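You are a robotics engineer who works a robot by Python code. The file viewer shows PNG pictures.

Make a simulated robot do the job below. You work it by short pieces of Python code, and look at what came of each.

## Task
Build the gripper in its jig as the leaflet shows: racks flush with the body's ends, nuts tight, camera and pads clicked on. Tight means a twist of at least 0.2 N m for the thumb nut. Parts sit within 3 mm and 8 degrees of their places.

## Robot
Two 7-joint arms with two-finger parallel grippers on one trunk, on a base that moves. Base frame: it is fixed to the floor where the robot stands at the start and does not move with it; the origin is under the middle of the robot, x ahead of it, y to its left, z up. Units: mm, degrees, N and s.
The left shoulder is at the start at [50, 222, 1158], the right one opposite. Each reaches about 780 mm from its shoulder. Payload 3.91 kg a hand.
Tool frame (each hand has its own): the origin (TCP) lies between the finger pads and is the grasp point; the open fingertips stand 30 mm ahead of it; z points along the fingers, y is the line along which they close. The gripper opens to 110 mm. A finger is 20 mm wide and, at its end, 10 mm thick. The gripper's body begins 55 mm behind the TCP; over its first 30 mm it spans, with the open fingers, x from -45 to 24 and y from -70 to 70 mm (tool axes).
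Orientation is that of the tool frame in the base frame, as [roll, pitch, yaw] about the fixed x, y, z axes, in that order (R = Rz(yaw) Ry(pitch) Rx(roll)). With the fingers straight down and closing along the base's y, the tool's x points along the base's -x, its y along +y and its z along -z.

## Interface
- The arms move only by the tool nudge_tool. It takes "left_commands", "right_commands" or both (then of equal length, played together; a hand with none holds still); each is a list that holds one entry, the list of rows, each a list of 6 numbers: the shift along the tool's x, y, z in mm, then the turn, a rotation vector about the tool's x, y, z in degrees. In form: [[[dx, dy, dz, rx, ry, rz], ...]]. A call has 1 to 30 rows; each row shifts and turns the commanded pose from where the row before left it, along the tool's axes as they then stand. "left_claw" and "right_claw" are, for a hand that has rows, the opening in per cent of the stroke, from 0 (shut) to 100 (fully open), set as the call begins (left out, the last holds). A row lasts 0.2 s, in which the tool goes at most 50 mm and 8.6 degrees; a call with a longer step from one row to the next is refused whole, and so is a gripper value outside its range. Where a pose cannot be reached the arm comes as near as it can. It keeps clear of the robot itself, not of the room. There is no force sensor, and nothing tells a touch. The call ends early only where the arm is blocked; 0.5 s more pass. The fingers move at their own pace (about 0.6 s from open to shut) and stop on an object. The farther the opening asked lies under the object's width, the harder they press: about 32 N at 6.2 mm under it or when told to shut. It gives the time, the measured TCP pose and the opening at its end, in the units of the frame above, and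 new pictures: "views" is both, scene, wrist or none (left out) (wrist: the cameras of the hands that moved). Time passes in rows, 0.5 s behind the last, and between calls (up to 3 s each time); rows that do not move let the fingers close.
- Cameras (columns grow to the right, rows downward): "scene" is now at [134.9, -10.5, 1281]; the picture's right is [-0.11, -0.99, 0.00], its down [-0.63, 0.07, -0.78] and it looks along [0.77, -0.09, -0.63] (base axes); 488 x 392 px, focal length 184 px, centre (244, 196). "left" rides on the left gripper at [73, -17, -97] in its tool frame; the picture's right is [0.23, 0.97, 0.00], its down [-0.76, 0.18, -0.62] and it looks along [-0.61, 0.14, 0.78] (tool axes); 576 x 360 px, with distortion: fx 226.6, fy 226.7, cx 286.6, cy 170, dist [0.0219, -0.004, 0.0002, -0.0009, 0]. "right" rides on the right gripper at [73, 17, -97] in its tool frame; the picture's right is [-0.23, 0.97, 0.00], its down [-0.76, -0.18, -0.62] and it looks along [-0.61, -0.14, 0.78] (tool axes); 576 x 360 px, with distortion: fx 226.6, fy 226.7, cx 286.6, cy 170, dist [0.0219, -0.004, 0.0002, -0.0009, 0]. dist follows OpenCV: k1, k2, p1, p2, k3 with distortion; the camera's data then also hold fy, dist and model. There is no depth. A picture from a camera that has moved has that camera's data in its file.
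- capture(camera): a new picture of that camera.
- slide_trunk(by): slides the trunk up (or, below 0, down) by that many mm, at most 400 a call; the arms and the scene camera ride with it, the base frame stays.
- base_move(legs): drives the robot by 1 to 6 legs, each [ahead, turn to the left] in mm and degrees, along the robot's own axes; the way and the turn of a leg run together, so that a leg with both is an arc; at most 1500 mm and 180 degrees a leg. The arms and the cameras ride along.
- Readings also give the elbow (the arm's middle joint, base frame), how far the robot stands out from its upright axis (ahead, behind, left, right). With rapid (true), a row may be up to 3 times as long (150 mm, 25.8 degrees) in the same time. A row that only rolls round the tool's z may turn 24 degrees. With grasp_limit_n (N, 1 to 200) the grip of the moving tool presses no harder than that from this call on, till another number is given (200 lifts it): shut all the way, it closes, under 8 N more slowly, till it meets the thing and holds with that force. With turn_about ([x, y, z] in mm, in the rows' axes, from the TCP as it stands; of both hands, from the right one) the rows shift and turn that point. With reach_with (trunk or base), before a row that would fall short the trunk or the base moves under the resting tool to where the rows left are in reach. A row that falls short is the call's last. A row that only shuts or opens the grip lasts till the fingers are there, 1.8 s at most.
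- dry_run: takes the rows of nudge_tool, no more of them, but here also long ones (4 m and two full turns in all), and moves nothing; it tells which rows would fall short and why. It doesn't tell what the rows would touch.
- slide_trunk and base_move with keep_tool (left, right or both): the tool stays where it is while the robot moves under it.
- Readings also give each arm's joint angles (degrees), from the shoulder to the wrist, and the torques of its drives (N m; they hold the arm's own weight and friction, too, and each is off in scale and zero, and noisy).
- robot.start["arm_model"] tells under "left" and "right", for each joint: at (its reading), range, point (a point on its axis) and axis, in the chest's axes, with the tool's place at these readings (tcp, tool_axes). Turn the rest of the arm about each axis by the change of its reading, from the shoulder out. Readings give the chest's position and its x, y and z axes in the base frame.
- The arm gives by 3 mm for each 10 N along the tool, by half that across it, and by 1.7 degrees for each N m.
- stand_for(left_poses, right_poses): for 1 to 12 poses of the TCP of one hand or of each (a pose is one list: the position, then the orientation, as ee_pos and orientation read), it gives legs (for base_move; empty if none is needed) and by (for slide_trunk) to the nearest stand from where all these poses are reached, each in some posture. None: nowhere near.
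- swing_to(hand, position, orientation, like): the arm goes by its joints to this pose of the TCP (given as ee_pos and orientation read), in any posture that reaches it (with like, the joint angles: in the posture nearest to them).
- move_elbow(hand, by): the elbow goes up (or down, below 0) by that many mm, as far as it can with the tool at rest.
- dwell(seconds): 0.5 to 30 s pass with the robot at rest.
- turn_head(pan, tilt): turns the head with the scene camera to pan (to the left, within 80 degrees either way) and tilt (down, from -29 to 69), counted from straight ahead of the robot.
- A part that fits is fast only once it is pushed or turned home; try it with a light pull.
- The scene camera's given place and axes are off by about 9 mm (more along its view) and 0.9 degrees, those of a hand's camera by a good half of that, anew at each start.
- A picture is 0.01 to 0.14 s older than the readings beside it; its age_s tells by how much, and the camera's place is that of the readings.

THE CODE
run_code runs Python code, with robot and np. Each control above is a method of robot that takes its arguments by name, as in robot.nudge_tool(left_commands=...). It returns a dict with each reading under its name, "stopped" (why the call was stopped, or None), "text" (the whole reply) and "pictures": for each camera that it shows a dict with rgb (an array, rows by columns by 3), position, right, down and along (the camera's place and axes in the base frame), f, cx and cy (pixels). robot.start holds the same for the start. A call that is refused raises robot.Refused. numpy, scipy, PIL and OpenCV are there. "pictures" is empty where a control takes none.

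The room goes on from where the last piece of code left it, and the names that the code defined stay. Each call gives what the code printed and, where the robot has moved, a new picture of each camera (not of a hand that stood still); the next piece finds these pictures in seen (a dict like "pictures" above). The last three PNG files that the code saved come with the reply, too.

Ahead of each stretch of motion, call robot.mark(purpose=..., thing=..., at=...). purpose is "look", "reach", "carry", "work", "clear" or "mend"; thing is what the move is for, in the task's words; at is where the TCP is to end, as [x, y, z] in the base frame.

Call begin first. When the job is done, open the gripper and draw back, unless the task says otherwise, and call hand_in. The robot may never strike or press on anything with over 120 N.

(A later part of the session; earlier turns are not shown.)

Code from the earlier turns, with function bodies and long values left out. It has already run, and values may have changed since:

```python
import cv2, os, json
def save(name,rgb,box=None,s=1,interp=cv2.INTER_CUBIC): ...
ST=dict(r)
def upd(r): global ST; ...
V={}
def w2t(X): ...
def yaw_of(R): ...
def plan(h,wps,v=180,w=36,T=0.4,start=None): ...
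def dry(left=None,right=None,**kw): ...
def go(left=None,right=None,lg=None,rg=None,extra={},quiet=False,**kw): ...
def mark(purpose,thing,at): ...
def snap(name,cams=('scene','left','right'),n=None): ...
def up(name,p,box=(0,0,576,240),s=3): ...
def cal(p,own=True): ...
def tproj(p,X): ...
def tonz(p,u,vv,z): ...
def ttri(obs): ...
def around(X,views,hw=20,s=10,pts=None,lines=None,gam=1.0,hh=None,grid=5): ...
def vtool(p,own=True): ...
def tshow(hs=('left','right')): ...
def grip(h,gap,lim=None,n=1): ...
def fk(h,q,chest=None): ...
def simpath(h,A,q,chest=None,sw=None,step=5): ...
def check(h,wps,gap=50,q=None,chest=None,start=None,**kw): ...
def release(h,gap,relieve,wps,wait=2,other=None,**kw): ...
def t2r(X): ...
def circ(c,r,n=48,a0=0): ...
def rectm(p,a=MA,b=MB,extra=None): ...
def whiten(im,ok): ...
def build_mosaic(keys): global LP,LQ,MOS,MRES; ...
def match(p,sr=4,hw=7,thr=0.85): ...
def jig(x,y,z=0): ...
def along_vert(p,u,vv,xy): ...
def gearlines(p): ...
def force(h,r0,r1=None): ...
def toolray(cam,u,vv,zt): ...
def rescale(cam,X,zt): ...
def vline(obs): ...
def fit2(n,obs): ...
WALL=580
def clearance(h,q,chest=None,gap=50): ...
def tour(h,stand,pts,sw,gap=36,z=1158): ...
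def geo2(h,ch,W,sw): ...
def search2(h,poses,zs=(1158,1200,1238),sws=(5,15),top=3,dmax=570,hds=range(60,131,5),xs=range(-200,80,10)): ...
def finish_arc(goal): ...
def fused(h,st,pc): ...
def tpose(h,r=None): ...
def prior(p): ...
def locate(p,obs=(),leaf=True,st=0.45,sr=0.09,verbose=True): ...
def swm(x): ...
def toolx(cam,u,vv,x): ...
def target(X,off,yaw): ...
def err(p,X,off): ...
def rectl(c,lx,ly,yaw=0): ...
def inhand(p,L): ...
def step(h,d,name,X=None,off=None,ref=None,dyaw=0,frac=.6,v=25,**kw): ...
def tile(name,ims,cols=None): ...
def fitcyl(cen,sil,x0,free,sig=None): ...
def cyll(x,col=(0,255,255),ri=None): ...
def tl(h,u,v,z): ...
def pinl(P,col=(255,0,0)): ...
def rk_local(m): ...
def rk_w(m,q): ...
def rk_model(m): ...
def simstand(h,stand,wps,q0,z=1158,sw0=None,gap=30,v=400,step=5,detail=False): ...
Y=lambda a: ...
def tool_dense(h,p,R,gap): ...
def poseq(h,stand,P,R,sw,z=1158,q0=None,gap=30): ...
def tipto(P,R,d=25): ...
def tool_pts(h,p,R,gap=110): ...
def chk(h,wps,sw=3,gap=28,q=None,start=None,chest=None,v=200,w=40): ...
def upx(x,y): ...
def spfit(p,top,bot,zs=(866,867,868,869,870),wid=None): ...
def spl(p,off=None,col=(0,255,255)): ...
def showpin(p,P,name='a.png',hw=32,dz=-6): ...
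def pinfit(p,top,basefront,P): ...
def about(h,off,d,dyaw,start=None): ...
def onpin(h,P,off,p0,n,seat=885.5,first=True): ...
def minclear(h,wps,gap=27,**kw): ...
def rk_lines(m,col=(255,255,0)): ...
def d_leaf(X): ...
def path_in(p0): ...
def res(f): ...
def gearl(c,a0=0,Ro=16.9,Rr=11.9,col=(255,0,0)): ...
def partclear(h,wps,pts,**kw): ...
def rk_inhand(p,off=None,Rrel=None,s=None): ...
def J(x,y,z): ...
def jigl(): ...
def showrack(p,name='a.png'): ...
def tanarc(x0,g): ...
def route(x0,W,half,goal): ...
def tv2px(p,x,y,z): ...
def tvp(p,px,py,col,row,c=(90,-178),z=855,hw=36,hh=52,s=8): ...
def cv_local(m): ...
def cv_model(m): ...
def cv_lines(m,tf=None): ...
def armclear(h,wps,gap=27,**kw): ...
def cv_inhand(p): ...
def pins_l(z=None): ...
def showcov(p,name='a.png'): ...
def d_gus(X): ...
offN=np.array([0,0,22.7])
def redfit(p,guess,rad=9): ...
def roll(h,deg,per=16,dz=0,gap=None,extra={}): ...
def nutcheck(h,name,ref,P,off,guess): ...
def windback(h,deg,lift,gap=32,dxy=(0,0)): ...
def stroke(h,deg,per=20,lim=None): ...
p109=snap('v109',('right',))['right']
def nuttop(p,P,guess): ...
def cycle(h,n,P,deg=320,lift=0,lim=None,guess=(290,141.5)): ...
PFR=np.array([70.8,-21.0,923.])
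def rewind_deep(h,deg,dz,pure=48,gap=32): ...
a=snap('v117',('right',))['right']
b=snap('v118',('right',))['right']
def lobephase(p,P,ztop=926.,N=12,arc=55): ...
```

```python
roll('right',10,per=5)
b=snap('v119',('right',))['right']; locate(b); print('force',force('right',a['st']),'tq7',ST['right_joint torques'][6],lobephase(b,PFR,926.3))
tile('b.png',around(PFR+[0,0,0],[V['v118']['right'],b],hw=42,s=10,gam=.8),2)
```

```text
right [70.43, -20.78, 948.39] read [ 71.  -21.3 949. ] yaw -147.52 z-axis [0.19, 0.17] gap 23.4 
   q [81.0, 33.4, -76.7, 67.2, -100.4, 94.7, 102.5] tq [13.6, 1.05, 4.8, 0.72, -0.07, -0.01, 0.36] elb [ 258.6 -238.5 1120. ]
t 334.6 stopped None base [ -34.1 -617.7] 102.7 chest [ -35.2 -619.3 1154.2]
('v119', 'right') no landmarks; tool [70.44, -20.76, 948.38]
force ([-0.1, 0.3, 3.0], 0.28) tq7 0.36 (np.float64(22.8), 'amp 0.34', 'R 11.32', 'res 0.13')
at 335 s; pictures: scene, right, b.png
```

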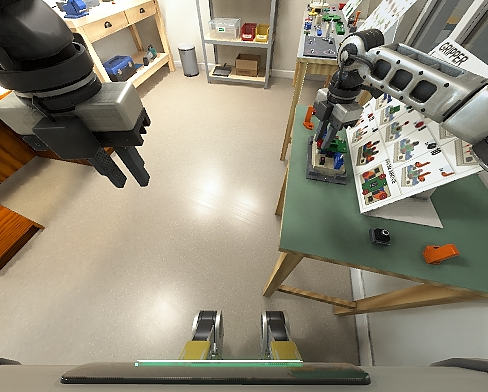

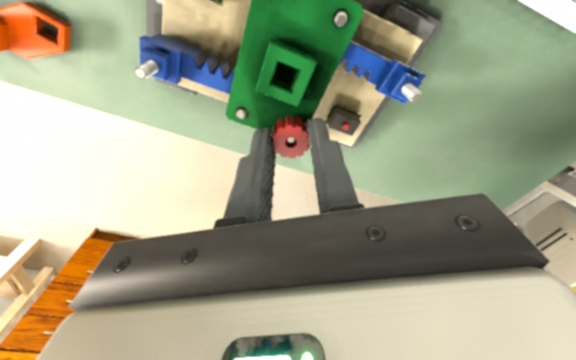

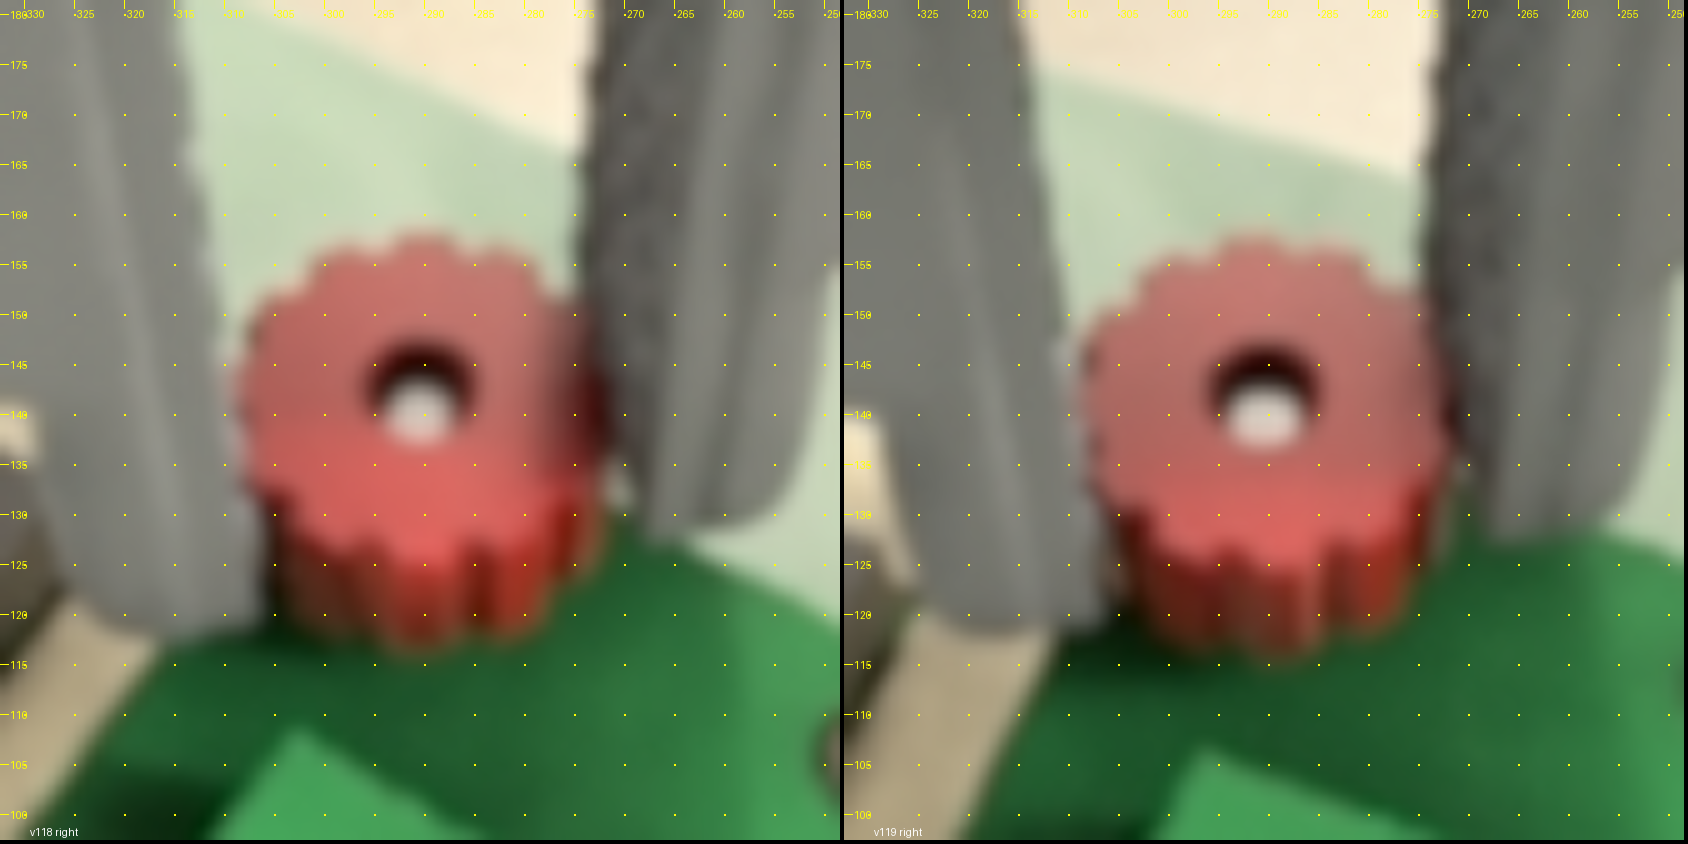

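```python
N3=np.array([421.8,-18.4,865.5])
p0,R0=tpose('right')
def path3(yend,x=445,z=913):
    ys=np.linspace(-147.5,yend,8)
    return [(p0+[0,0,40],Y(-140),100),((120,-165,1003),Y(-147.5+(yend+147.5)*.28)),((215,-282,1005),Y(-147.5+(yend+147.5)*.5)),((335,-298,1000),Y(-147.5+(yend+147.5)*.7)),((x,-262,975),Y(-147.5+(yend+147.5)*.88)),((x+5,-150,950),Y(yend)),((x-8,-65,930),Y(yend)),((N3[0],N3[1],z),Y(yend))]
for yend in (-60,-30,0,20,40):
    wp=path3(yend,z=888); print(yend,armclear('right',wp,gap=36,v=200,w=40),minclear('right',wp,gap=36,v=200,w=40)); check('right',wp,gap=36,v=200,w=40)
```

```text
-60 (array([ 10.2, -14.2,  51.4]), array([422., -18., 888.])) [ -14.8  313.6 -294.3 1000.6]
right ik err 0.1 0.0 clear arm/tool/wall [ 10.2 -14.2  51.4] joint margins [86. 33. 68.  7. 64. 13. 70.] end q [ 76.  56. -79.  37. -94.  83. -38.] elbow [ 364.1 -298.9 1113.6]
-30 (array([ 10.2, -17.1,  51.4]), array([422., -18., 888.])) [ -17.5  358.8 -289.7  994.4]
right ik err 0.1 0.0 clear arm/tool/wall [ 10.2 -17.1  51.4] joint margins [86. 33. 67.  7. 64. 13. 70.] end q [ 76.  56. -80.  37. -94.  83. -68.] elbow [ 364.2 -298.9 1114. ]
0 (array([10.1, -4.6, 51.4]), array([422., -18., 888.])) [  -5.3  391.6 -279.5  987.1]
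right ik err 0.1 0.0 clear arm/tool/wall [10.1 -4.6 51.4] joint margins [86. 33. 67.  7. 64. 14. 70.] end q [ 76.  56. -80.  37. -93.  83. -98.] elbow [ 364.2 -298.9 1114.4]
20 (array([10.1,  2.4, 51.3]), array([422., -18., 888.])) [  1.9 440.6 -89.3 935.2]
right ik err 0.1 0.0 clear arm/tool/wall [10.1  2.4 51.3] joint margins [86. 33. 67.  7. 64. 14. 54.] end q [  76.   56.  -80.   37.  -93.   83. -118.] elbow [ 364.3 -298.9 1114.8]
40 (array([10.1,  0.9, 51.3]), array([422., -18., 888.])) [  0.9 432.7 -53.4 917.7]
right ik err 0.1 0.0 clear arm/tool/wall [10.1  0.9 51.3] joint margins [85. 33. 66.  7. 64. 14. 34.] end q [  76.   56.  -81.   37.  -93.   83. -138.] elbow [ 364.3 -298.8 1115.1]
at 335 s; pictures: none, as the robot has not moved
```

```python
def tclear(h,P,yaw,gap=36):
    X,r=tool_dense(h,np.array(P,float),Y(yaw),gap); return (d_leaf(X)-r).min(),(WALL-X[:,0]-r).min()
yaws=list(range(-180,121,20))
print('yaw       ',yaws)
for P in [(421.8,-18.4,888),(425,-20,915),(445,-50,930),(465,-75,935),(470,-107,940),(470,-150,945),(465,-200,955),(450,-260,970),(400,-300,990),(330,-315,1000),(270,-310,1000),(210,-290,1000),(150,-230,1000)]:
    print(P,[int(min(tclear('right',P,a))) for a in yaws])
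```

```text
yaw        [-180, -160, -140, -120, -100, -80, -60, -40, -20, 0, 20, 40, 60, 80, 100, 120]
(421.8, -18.4, 888) [35, 43, 43, 43, 43, 35, 42, 43, 39, 29, 28, 18, 6, 22, 43, 43]
(425, -20, 915) [40, 40, 40, 40, 40, 39, 40, 40, 28, 18, 17, 20, 13, 31, 40, 40]
(445, -50, 930) [23, 21, 29, 47, 40, 49, 54, 50, 38, 28, 25, 15, 30, 55, 50, 54]
(465, -75, 935) [3, 1, 9, 27, 47, 44, 37, 39, 50, 43, 28, 33, 37, 44, 47, 47]
(470, -107, 940) [-2, -3, 4, 22, 42, 39, 32, 34, 45, 34, 31, 34, 32, 39, 42, 42]
(470, -150, 945) [-2, -3, 4, 22, 42, 39, 32, 34, 45, 37, 41, 34, 32, 39, 42, 42]
(465, -200, 955) [3, 1, 9, 27, 47, 44, 37, 39, 43, 33, 33, 39, 37, 44, 47, 47]
(450, -260, 970) [18, 16, 24, 42, 62, 59, 52, 39, 25, 32, 54, 54, 52, 59, 58, 62]
(400, -300, 990) [43, 55, 55, 54, 68, 40, 16, 10, 27, 54, 54, 55, 44, 48, 68, 75]
(330, -315, 1000) [54, 49, 53, 45, 18, 3, 14, 38, 49, 54, 44, 40, 47, 66, 69, 53]
(270, -310, 1000) [49, 52, 45, 21, 13, 27, 51, 49, 52, 49, 38, 48, 66, 71, 57, 42]
(210, -290, 1000) [65, 59, 38, 34, 48, 65, 58, 62, 54, 49, 63, 77, 78, 62, 49, 55]
(150, -230, 1000) [71, 58, 62, 74, 68, 64, 64, 66, 73, 80, 88, 82, 68, 68, 64, 64]
at 335 s; pictures: none, as the robot has not moved
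```

```python
wp3=[((p0[0]+25,-110,1003),Y(-142)),((140,-225,1003),Y(-140)),((215,-298,1003),Y(-142)),((330,-320,1000),Y(-135)),((408,-305,988),Y(-115)),((455,-252,968),Y(-92)),((465,-170,948),Y(-58)),((462,-90,938),Y(-32)),((442,-45,926),Y(-22)),((N3[0],N3[1],913),Y(-18))]
st=(p0+[0,0,35],R0)
A=[(p0+[0,0,35],R0)]+wp3+[((N3[0],N3[1],888),Y(-18))]
print(armclear('right',A,gap=36,v=200,w=40),minclear('right',A,gap=36,v=200,w=40)); check('right',A,gap=36,v=200,w=40); dry(right=A,v=200,w=40)
out=simpath('right',plan('right',A,v=200,w=40),np.array(ST['right_joint angles']))
for o in out[::4]: print(np.round(fk('right',o[0])[0]),np.round(clearance('right',o[0],None,36)),np.round(o[0]))
```

```text
(array([10.1, 33.2, 37.5]), array([422., -18., 888.])) [ 33.1 425.8 -23.7 905.6]
right ik err 0.1 0.0 clear arm/tool/wall [10.1 33.2 37.5] joint margins [86. 27. 66.  3. 64. 13. 51.] end q [ 76.  56. -80.  37. -93.  83. -80.] elbow [ 364.3 -298.8 1114.8]
rows 30 every row is in reach
[ 70. -21. 948.] [ 22. 102. 262.] [  81.   33.  -77.   67. -100.   95.  102.]
[ 74. -33. 979.] [ 20. 114. 251.] [ 83.  35. -76.  71. -99.  98. 104.]
[  93. -101. 1000.] [ 13. 110. 197.] [ 83.  47. -73.  94. -94. 102. 111.]
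[ 121. -175. 1003.] [ 44.  89. 148.] [ 81.  58. -71. 114. -90. 102. 118.]
[ 158. -242. 1003.] [ 87.  56. 102.] [ 79.  72. -69. 130. -86. 100. 121.]
[ 216. -292. 1003.] [121.  39.  61.] [ 78.  91. -68. 140. -82.  96. 113.]
[ 290. -312. 1001.] [100.  48.  52.] [ 78. 110. -71. 139. -81.  92.  89.]
[ 358. -315.  996.] [93. 59. 59.] [ 78. 119. -75. 130. -83.  90.  62.]
[ 412. -297.  985.] [93. 61. 58.] [ 78. 118. -79. 119. -85.  88.  36.]
[ 445. -262.  972.] [88. 63. 53.] [ 77. 112. -80. 108. -86.  87.  15.]
[ 458. -224.  961.] [82. 66. 51.] [ 77. 105. -81.  98. -87.  86.  -3.]
[ 463. -186.  952.] [81. 72. 40.] [ 77.  97. -81.  89. -88.  86. -21.]
[ 464. -142.  945.] [80. 74. 38.] [ 77.  88. -80.  78. -90.  87. -39.]
[460. -92. 937.] [73. 58. 48.] [ 78.  77. -80.  63. -92.  88. -58.]
[432. -32. 916.] [27. 34. 84.] [ 79.  62. -80.  44. -94.  86. -75.]
[422. -18. 888.] [10. 38. 96.] [ 76.  56. -80.  37. -93.  83. -80.]
at 335 s; pictures: scene
```

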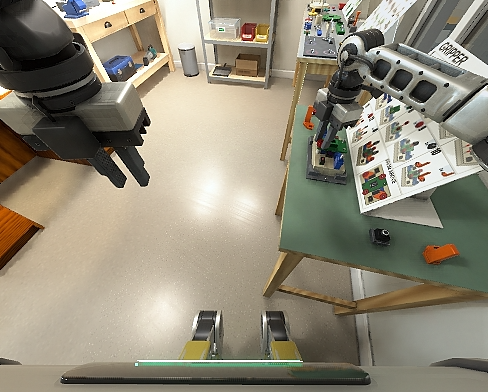

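```python
mark('clear','thumb nut',p0+[0,0,35])
release('right',34,[0,0,1.],[(p0+[0,0,35],R0)],v=100)
c=snap('v120',('right',))['right']; locate(c); print(lobephase(c,PFR,926.3))
mark('reach','thumb nut',N3+[0,0,22.7])
assert 'every row' in dry(right=wp3,v=200,w=40)
go(right=wp3,v=200,w=40,rg=37)
v=snap('v121',('right','scene')); p121=v['right']; locate(p121); print(clearance('right',ST['right_joint angles'],None,36))
up('a.png',p121); save('b.png',v['scene']['rgb'][20:220,328:488],None,5)
```

```text
right [71.94, -21.76, 983.37] read [ 71.7 -23.5 983.2] yaw -148.01 z-axis [-0.28, 0.2] gap 34.2 
   q [84.3, 33.6, -75.3, 67.4, -98.7, 98.4, 103.0] tq [15.73, 0.75, 5.53, 0.88, 0.02, 0.02, -0.02] elb [ 261.9 -240.5 1135.3]
t 336.1 stopped None base [ -34.1 -617.7] 102.7 chest [ -35.1 -619.2 1154.1]
('v120', 'right') no landmarks; tool [71.96, -21.78, 983.38]
(np.float64(26.7), 'amp 0.26', 'R 11.06', 'res 0.09')
rows 29 every row is in reach
right [420.67, -17.39, 912.77] read [420.7 -18.2 913. ] yaw -17.99 z-axis [0.29, -0.4] gap 37.1 
   q [77.9, 57.2, -78.0, 38.6, -95.8, 86.4, -78.6] tq [11.52, 2.88, 3.72, 0.59, -0.03, -0.11, 0.04] elb [ 368.4 -300.2 1124.2]
t 342.4 stopped None base [ -34.1 -617.7] 102.7 chest [ -34.8 -618.2 1158.6]
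('v121', 'right') no landmarks; tool [420.66, -17.38, 912.77]
(np.float64(10.241754933383731), np.float64(24.87735722030189), np.float64(96.1251820240251))
at 342 s; pictures: scene, right, a.png, b.png
```

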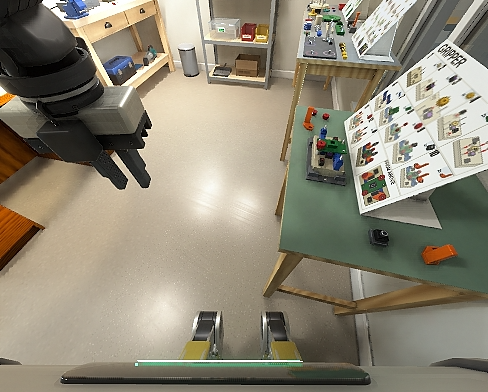

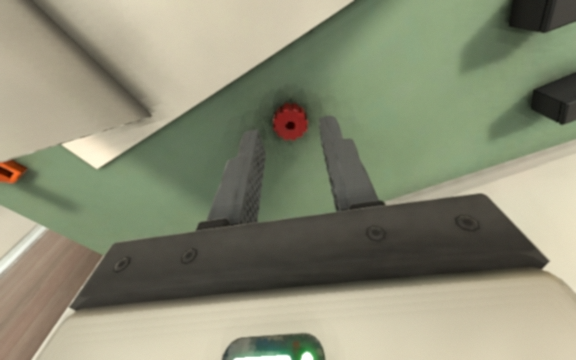

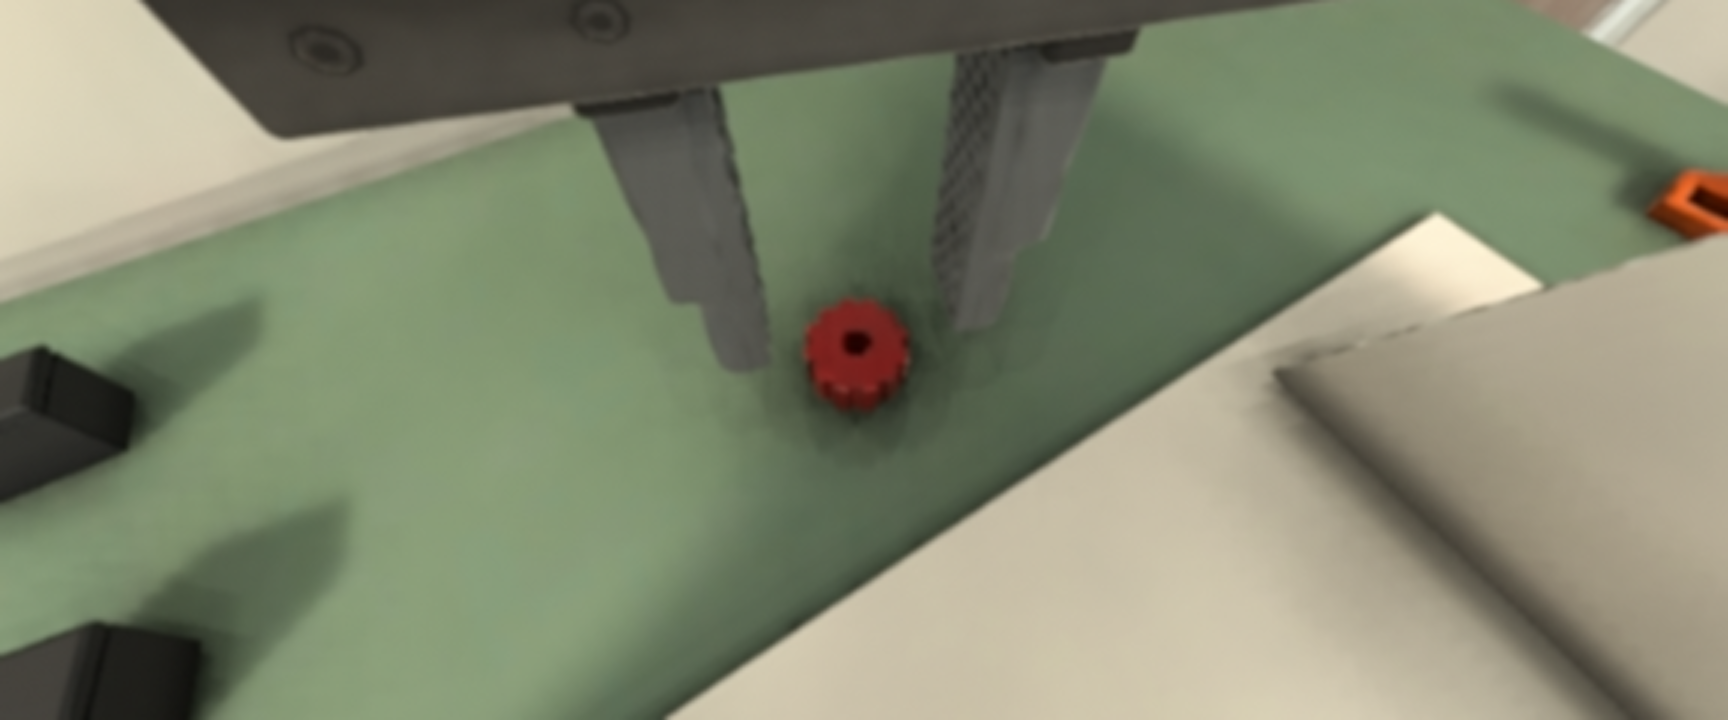

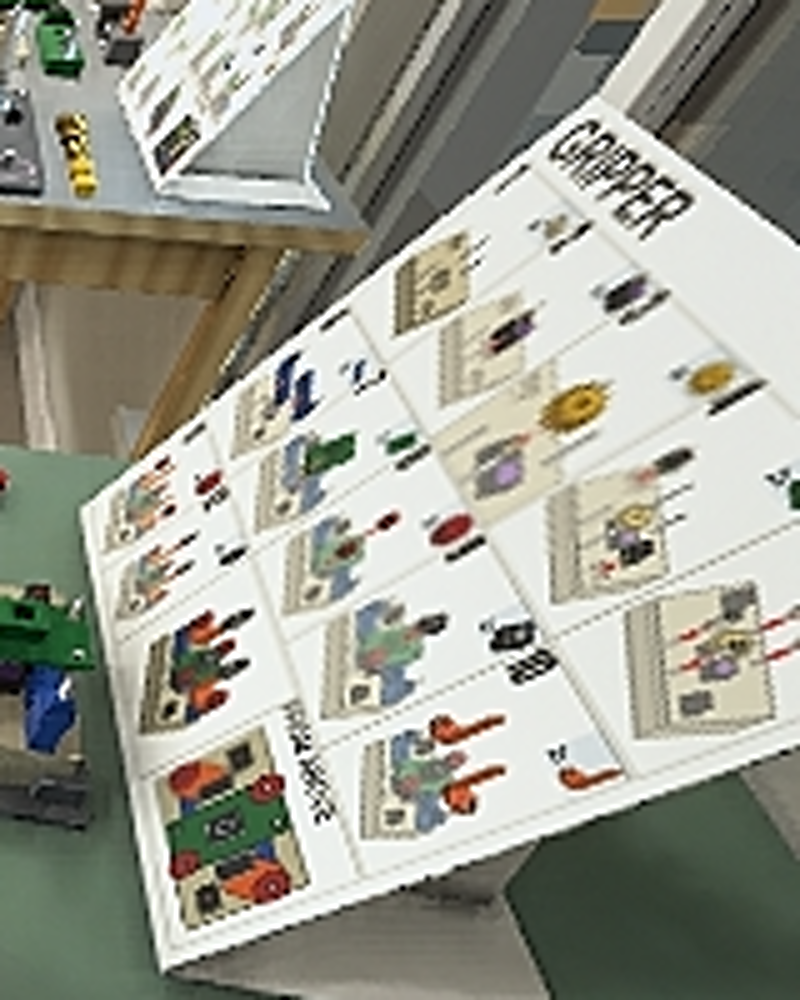

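```python
h0=redfit(p121,upx(856,343)); N3=tonz(p121,*h0[:2],865.5); print(h0,N3)
e=err(p121,N3,offN)
wp=[(tpose('right')[0]+e,tpose('right')[1])]
ac=armclear('right',wp,gap=37); print(ac,minclear('right',wp,gap=37))
q=np.array(ST['right_joint angles']); pts=fk('right',q)[2]; print(np.round(pts))
assert ac[0][0]>7
p122,e=step('right',e,'v122',N3,offN,ref=p121,v=45,frac=.4)
h1=redfit(p122,tproj(p122,N3)[0],10); print(h1,toolray('right',*h1[:2],vtool(p122)[0][2]-865.5),ttri([(p121,*h0[:2]),(p122,*h1[:2])]),clearance('right',ST['right_joint angles'],None,36))
```

```text
(np.float64(289.7799732296513), np.float64(125.22136528778123), np.float64(4.277020891718434)) [421.6 -18.5 865.5]
part at [420.76, -17.54, 890.07] yaw -18.00 error [0.8, -0.96, -24.57]
(array([ 8.5, 24.4, 96.2]), array([421., -18., 888.])) [ 24.4 420.7 -17.4 912.8]
[[ 108. -535. 1159.]
 [ 171. -521. 1159.]
 [ 234. -459. 1148.]
 [ 368. -299. 1125.]
 [ 398. -210. 1117.]
 [ 421.  -16. 1103.]
 [ 421.  -17. 1048.]]
right [422.25, -17.8, 888.9] read [422.3 -19.  889.3] yaw -18.10 z-axis [0.28, -0.43] gap 37.1 
   q [75.1, 55.8, -77.9, 35.9, -95.1, 83.5, -79.9] tq [12.69, 2.67, 3.65, 0.02, -0.06, -0.07, 0.01] elb [ 361.1 -298.8 1113. ]
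t 343.7 stopped None base [ -34.1 -617.7] 102.7 chest [ -34.8 -618.3 1158.6]
('v122', 'right') no landmarks; tool [422.25, -17.79, 888.9]
part at [422.37, -17.95, 866.2] yaw -18.09 error [-0.8, -0.54, -0.7]
force ([-0.3, 0.2, -1.9], -0.03)
(np.float64(289.1793917177386), np.float64(141.83126181339134), np.float64(4.752993195941038)) [ 0.3 -0.9 23.4] (array([419.7, -17.5, 869.4]), [0.0, 0.0]) (np.float64(7.667998515538734), np.float64(38.61435886762433), np.float64(94.2384264555489))
at 344 s; pictures: scene, right
```

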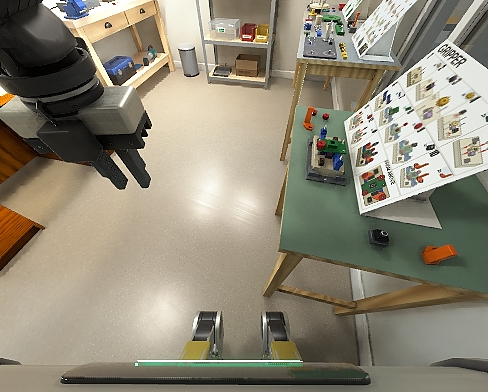

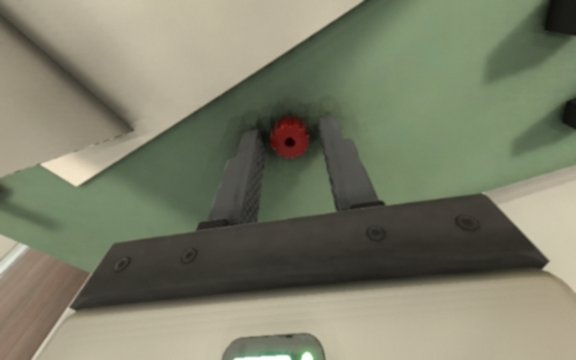

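```python
grip('right',0,lim=30)
p123=snap('v123',('right',))['right']; locate(p123)
zt=vtool(p123)[0][2]-865.4
h2=redfit(p123,h1[:2],10); print(h2,zt,toolray('right',*h2[:2],zt))
p0,R0=tpose('right'); PBL=np.array([137.6,13.0,923.])
wp=[(p0+[3,-2,28],R0,110),((445,-50,932),Y(-14)),((462,-95,940),Y(-5)),((465,-170,950),Y(15)),((450,-255,970),Y(42)),((400,-300,990),Y(60)),((330,-305,1000),Y(75)),((215,-290,1003),Y(85)),((125,-170,1005),Y(95)),((115,-60,1000),Y(100)),((PBL[0],PBL[1],990),Y(100))]
print(armclear('right',wp,gap=24,v=200,w=40),minclear('right',wp,gap=24,v=200,w=40)); check('right',wp,gap=24,v=200,w=40); dry(right=wp,v=200,w=40)
out=simpath('right',plan('right',wp+[((PBL[0],PBL[1],948),Y(100))],v=200,w=40),np.array(ST['right_joint angles']))
for o in out[::4]+out[-1:]: print(np.round(fk('right',o[0])[0]),np.round(clearance('right',o[0],None,24)),np.round(o[0]))
print([int(min(tclear('right',[PBL[0],PBL[1],948],a,32))) for a in range(-180,180,20)])
```

```text
right [422.03, -17.62, 888.91] read [422.4 -19.  889.4] yaw -18.10 z-axis [0.29, -0.41] gap 23.8 
   q [75.1, 55.7, -77.9, 35.9, -95.1, 83.5, -79.9] tq [11.95, 2.69, 3.55, 0.2, -0.02, -0.03, 0.01] elb [ 361.1 -298.8 1113. ]
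t 344.3 stopped None base [ -34.1 -617.7] 102.7 chest [ -34.7 -618.4 1158.6]
('v123', 'right') no landmarks; tool [422.02, -17.61, 888.91]
(np.float64(290.3804047494586), np.float64(141.84071391232916), np.float64(4.748983564814029)) 23.511573089347166 [ 0.  -0.2 23.5]
(array([ 7.2, 26.3, 51.1]), array([422., -18., 889.])) [  26.2  462.9 -119.5  943.3]
right ik err 0.1 0.0 clear arm/tool/wall [ 7.2 26.3 51.1] joint margins [85. 29. 68.  5. 63. 13. 14.] end q [  85.   35.  -74.   56. -101.   98. -158.] elbow [ 270.1 -240.6 1141.9]
rows 28 every row is in reach
[422. -18. 889.] [ 7. 38. 96.] [ 75.  56. -78.  36. -95.  83. -80.]
[427. -23. 911.] [16. 31. 91.] [ 77.  59. -78.  40. -95.  86. -79.]
[454. -76. 936.] [66. 36. 72.] [ 76.  74. -77.  59. -93.  88. -84.]
[ 464. -137.  946.] [80. 29. 65.] [ 74.  87. -77.  77. -90.  86. -94.]
[ 461. -191.  955.] [80. 30. 53.] [  73.   98.  -78.   91.  -88.   85. -107.]
[ 452. -241.  967.] [82. 64. 51.] [  74.  108.  -79.  103.  -86.   84. -120.]
[ 418. -283.  983.] [85. 55. 56.] [  75.  116.  -78.  116.  -85.   86. -130.]
[ 358. -303.  996.] [83. 41. 56.] [  76.  117.  -75.  129.  -83.   88. -133.]
[ 282. -299. 1001.] [92. 59. 51.] [  76.  106.  -70.  137.  -83.   92. -125.]
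[ 211. -278. 1003.] [114.  47.  65.] [  76.   88.  -68.  138.  -84.   96. -113.]
[ 162. -219. 1004.] [ 75.  59. 106.] [  78.   70.  -68.  125.  -88.  101. -114.]
[ 125. -152. 1004.] [ 36.  87. 153.] [  80.   57.  -70.  109.  -92.  102. -123.]
[ 118.  -74. 1000.] [ 14.  92. 195.] [  82.   47.  -72.   87.  -96.  102. -138.]
[132.  -4. 988.] [ 15.  73. 236.] [  84.   38.  -74.   63. -100.   99. -154.]
[138.  13. 950.] [ 16.  49. 249.] [  81.   36.  -75.   56. -102.   94. -159.]
[138.  13. 948.] [ 16.  49. 249.] [  81.   36.  -75.   56. -102.   94. -159.]
[40, 39, 46, 47, 45, 45, 47, 49, 57, 64, 57, 49, 47, 45, 45, 47, 51, 50]
at 344 s; pictures: scene, right
```

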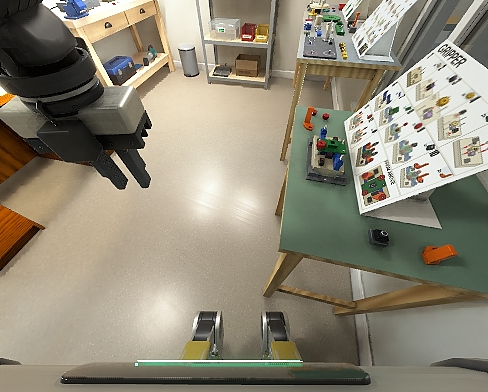

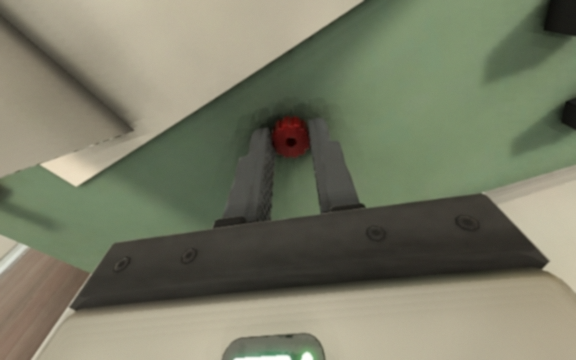

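```python
offB=np.array([0,-.2,38.0]); mark('carry','thumb nut',[PBL[0],PBL[1],954])
go(right=wp,v=200,w=40)
p124=snap('v124',('right',))['right']; locate(p124)
h3=redfit(p124,h2[:2],10); print(h3,toolray('right',*h3[:2],23.5)); e=err(p124,PBL,offB); print(clearance('right',ST['right_joint angles'],None,24))
up('a.png',p124,box=(0,0,576,240))
tile('b.png',around(PBL+[0,0,5],[p124],hw=42,s=11,lines=pinl(PBL)+[(circ([PBL[0],PBL[1],911],2.9),(0,255,255))])+around(PBL+[0,0,5],[p124],hw=42,s=11,gam=.8),2)
```

```text
right [139.36, 10.67, 991.04] read [139.4  10.1 991.5] yaw 100.18 z-axis [-0.35, 0.07] gap 23.8 
   q [87.3, 36.9, -77.8, 57.3, -97.4, 97.4, -158.0] tq [15.49, 0.75, 5.15, 0.91, -0.06, -0.13, 0.07] elb [ 275.9 -244.8 1146.2]
t 350.4 stopped None base [ -34.1 -617.7] 102.7 chest [ -35.6 -618.8 1153. ]
('v124', 'right') n 72 corr [-0.1 -0.3  0.7] rms 0.16 pts [] tool [138.88, 10.43, 991.75]
(np.float64(290.7662389557341), np.float64(142.1373706877414), np.float64(4.793589992989543)) [-0.2  0.  23.5]
part at [138.81, 10.57, 953.75] yaw 100.34 error [-1.21, 2.43, -30.75]
(np.float64(21.815941514362635), np.float64(68.35740078620896), np.float64(244.0447810942954))
at 350 s; pictures: scene, right, a.png, b.png
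```

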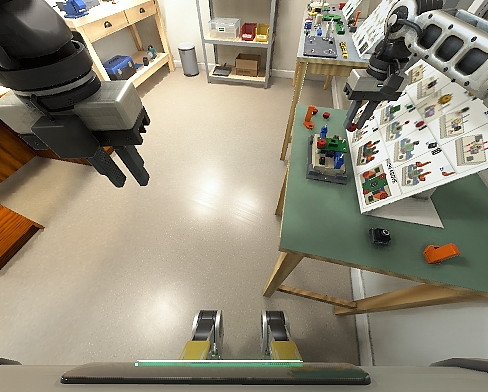

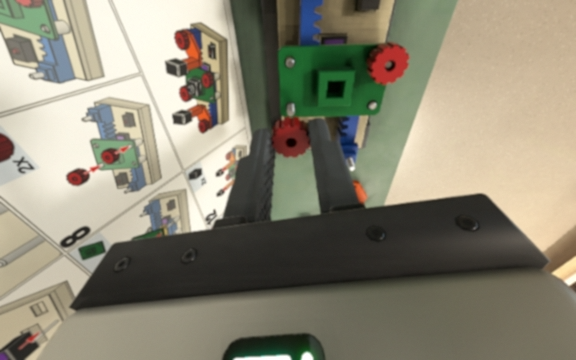

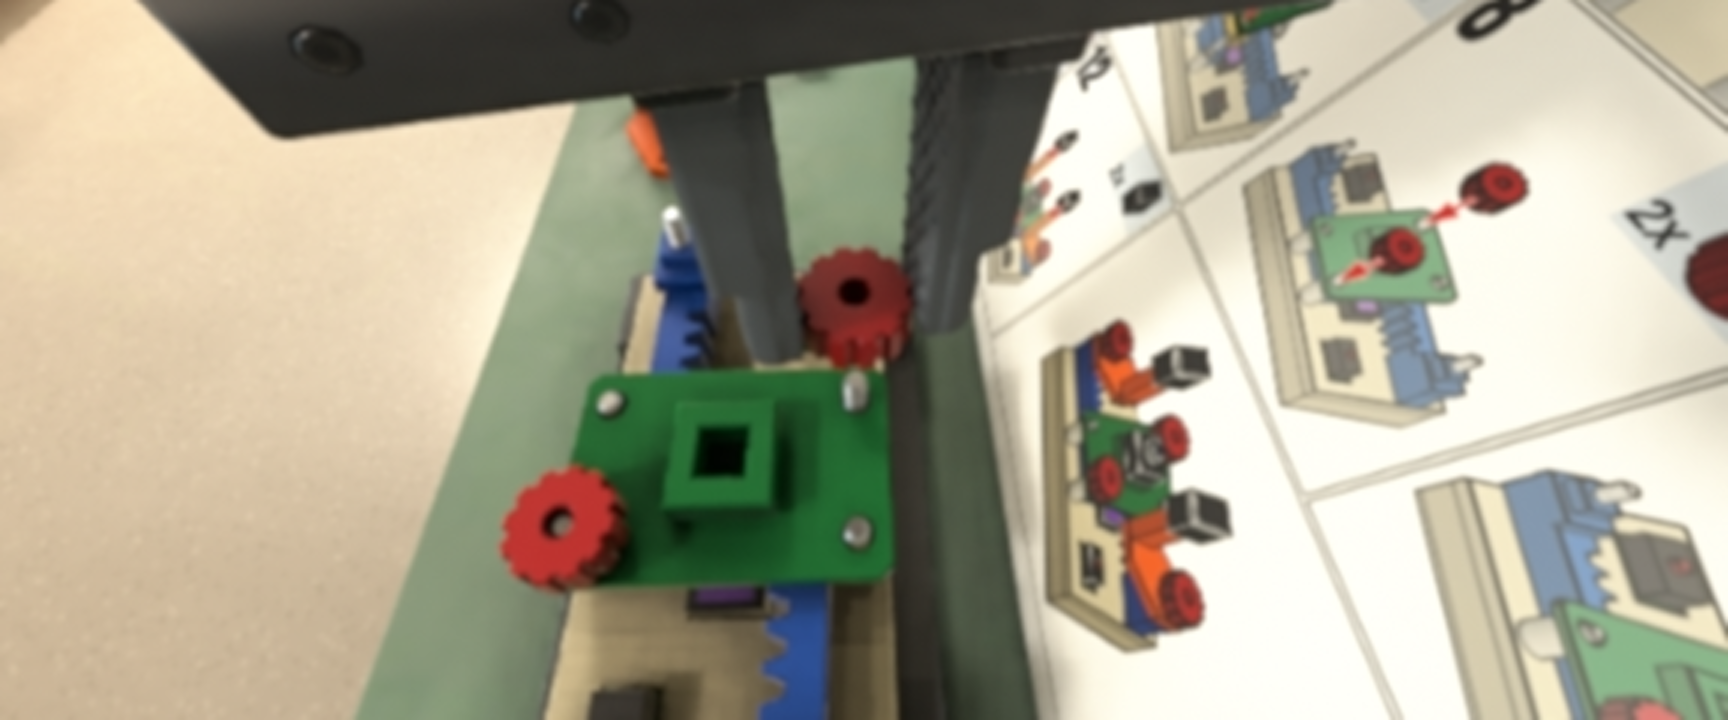

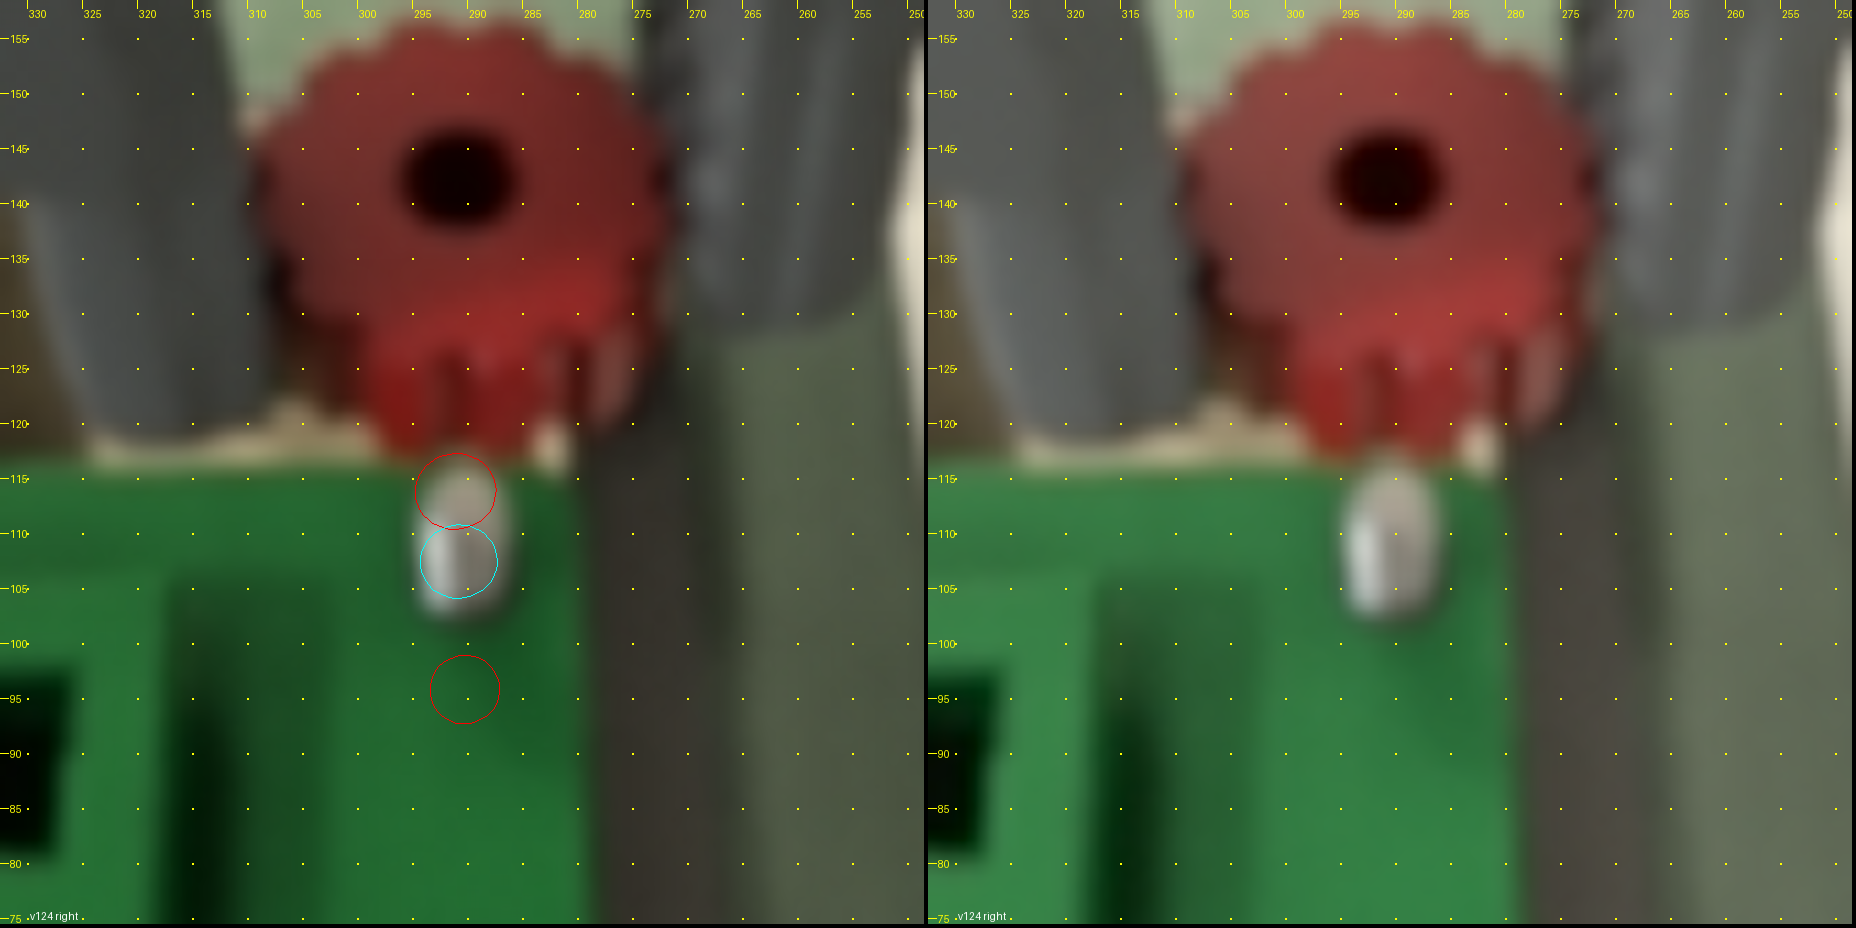

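```python
PBL=np.array([137.9,12.9,923.]); offB=np.array([-.1,0,38.0])
e=err(p124,PBL,offB)
p125,e=step('right',e+[0,0,1.3],'v125',PBL,offB,ref=p124,v=50,frac=.6)
assert np.hypot(*e[:2])<2 and e[2]<0.5
p126,e=step('right',e+[0,0,-4.5],'v126',PBL,offB,ref=p125,v=20,frac=.15)
print(redfit(p126,h2[:2],10))
```

```text
part at [138.59, 10.64, 953.75] yaw 100.34 error [-0.69, 2.26, -30.75]
right [138.26, 13.77, 961.81] read [138.5  13.2 962.2] yaw 100.07 z-axis [-0.35, 0.11] gap 23.8 
   q [84.5, 36.4, -78.5, 56.3, -98.1, 94.1, -158.5] tq [15.22, 0.62, 4.94, 0.81, -0.05, -0.09, 0.04] elb [ 272.9 -241.4 1132.7]
t 351.7 stopped None base [ -34.1 -617.7] 102.7 chest [ -35.6 -618.8 1152.9]
('v125', 'right') n 65 corr [ 0.5 -0.6  0.6] rms 0.15 pts [] tool [138.65, 13.21, 962.36]
part at [138.4, 13.38, 924.36] yaw 100.17 error [-0.5, -0.48, -1.36]
force ([-0.1, 0.2, 0.6], -0.03)
right [137.78, 13.43, 961.37] read [138.1  12.  961.4] yaw 100.11 z-axis [-0.33, 0.14] gap 23.8 
   q [84.3, 36.4, -78.5, 56.5, -98.2, 93.9, -158.3] tq [10.46, -0.1, 3.37, 0.85, 0.14, -0.55, 0.05] elb [ 272.8 -241.5 1135.8]
t 352.5 stopped None base [ -34.1 -617.7] 102.7 chest [ -35.4 -620.  1153.7]
('v126', 'right') n 64 corr [ 0.1 -0.9  0.1] rms 0.13 pts [] tool [137.69, 12.58, 961.5]
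part at [137.41, 12.82, 923.5] yaw 100.17 error [0.49, 0.08, -0.5]
force ([2.1, -1.6, 9.1], 0.01)
(np.float64(290.7545881496629), np.float64(142.10756806405212), np.float64(4.838689855607092))
at 353 s; pictures: scene, right
```

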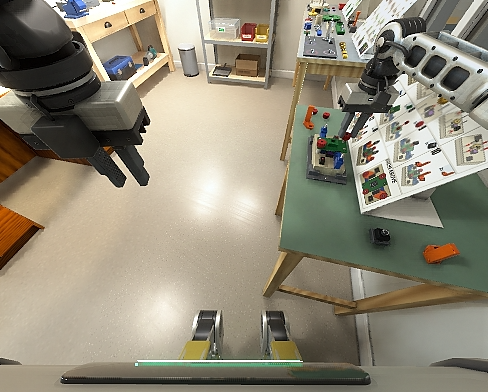

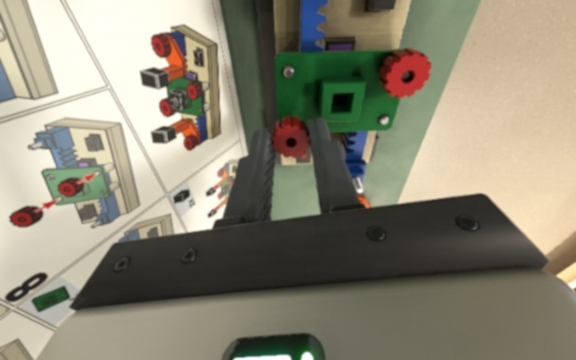

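```python
vs=[V['v%d'%n]['right'] for n in (103,106,109,108,116,124)]
L=pinl(PBL)[:1]+[(circ([PBL[0],PBL[1],911],3),(0,255,255)),(circ([PBL[0],PBL[1],921.5],3),(255,255,0))]
tile('b.png',around(PBL+[0,0,-6],vs,hw=16,s=19,lines=L,gam=.9),3)
for n in (124,125,126):
    p=V['v%d'%n]['right']; hh=redfit(p,tproj(p,[70.8,-21,926.2])[0],9); print(n,np.round(hh,1),tonz(p,*hh[:2],926.2))
Lc=[(circ([70.8,-21,926.2],3.2),(0,255,255)),(circ([70.8,-21,926.2],12),(0,255,255))]+[(circ([*J(33.5,-17,0)[:2],912],3),(255,0,0)),(circ([*J(-33.5,17,0)[:2],912],3),(255,0,0))]
tile('a.png',around([104,-4,915],[V['v125']['right'],p126],hw=80,s=6,lines=Lc+L),2)
```

```text
124 [390.4  65.8   4.4] [ 70.  -20.9 926.2]
125 [409.5  75.1   5.3] [ 70.2 -20.6 926.2]
126 [407.9  76.6   5.5] [ 70.2 -20.6 926.2]
at 353 s; pictures: b.png, a.png
```

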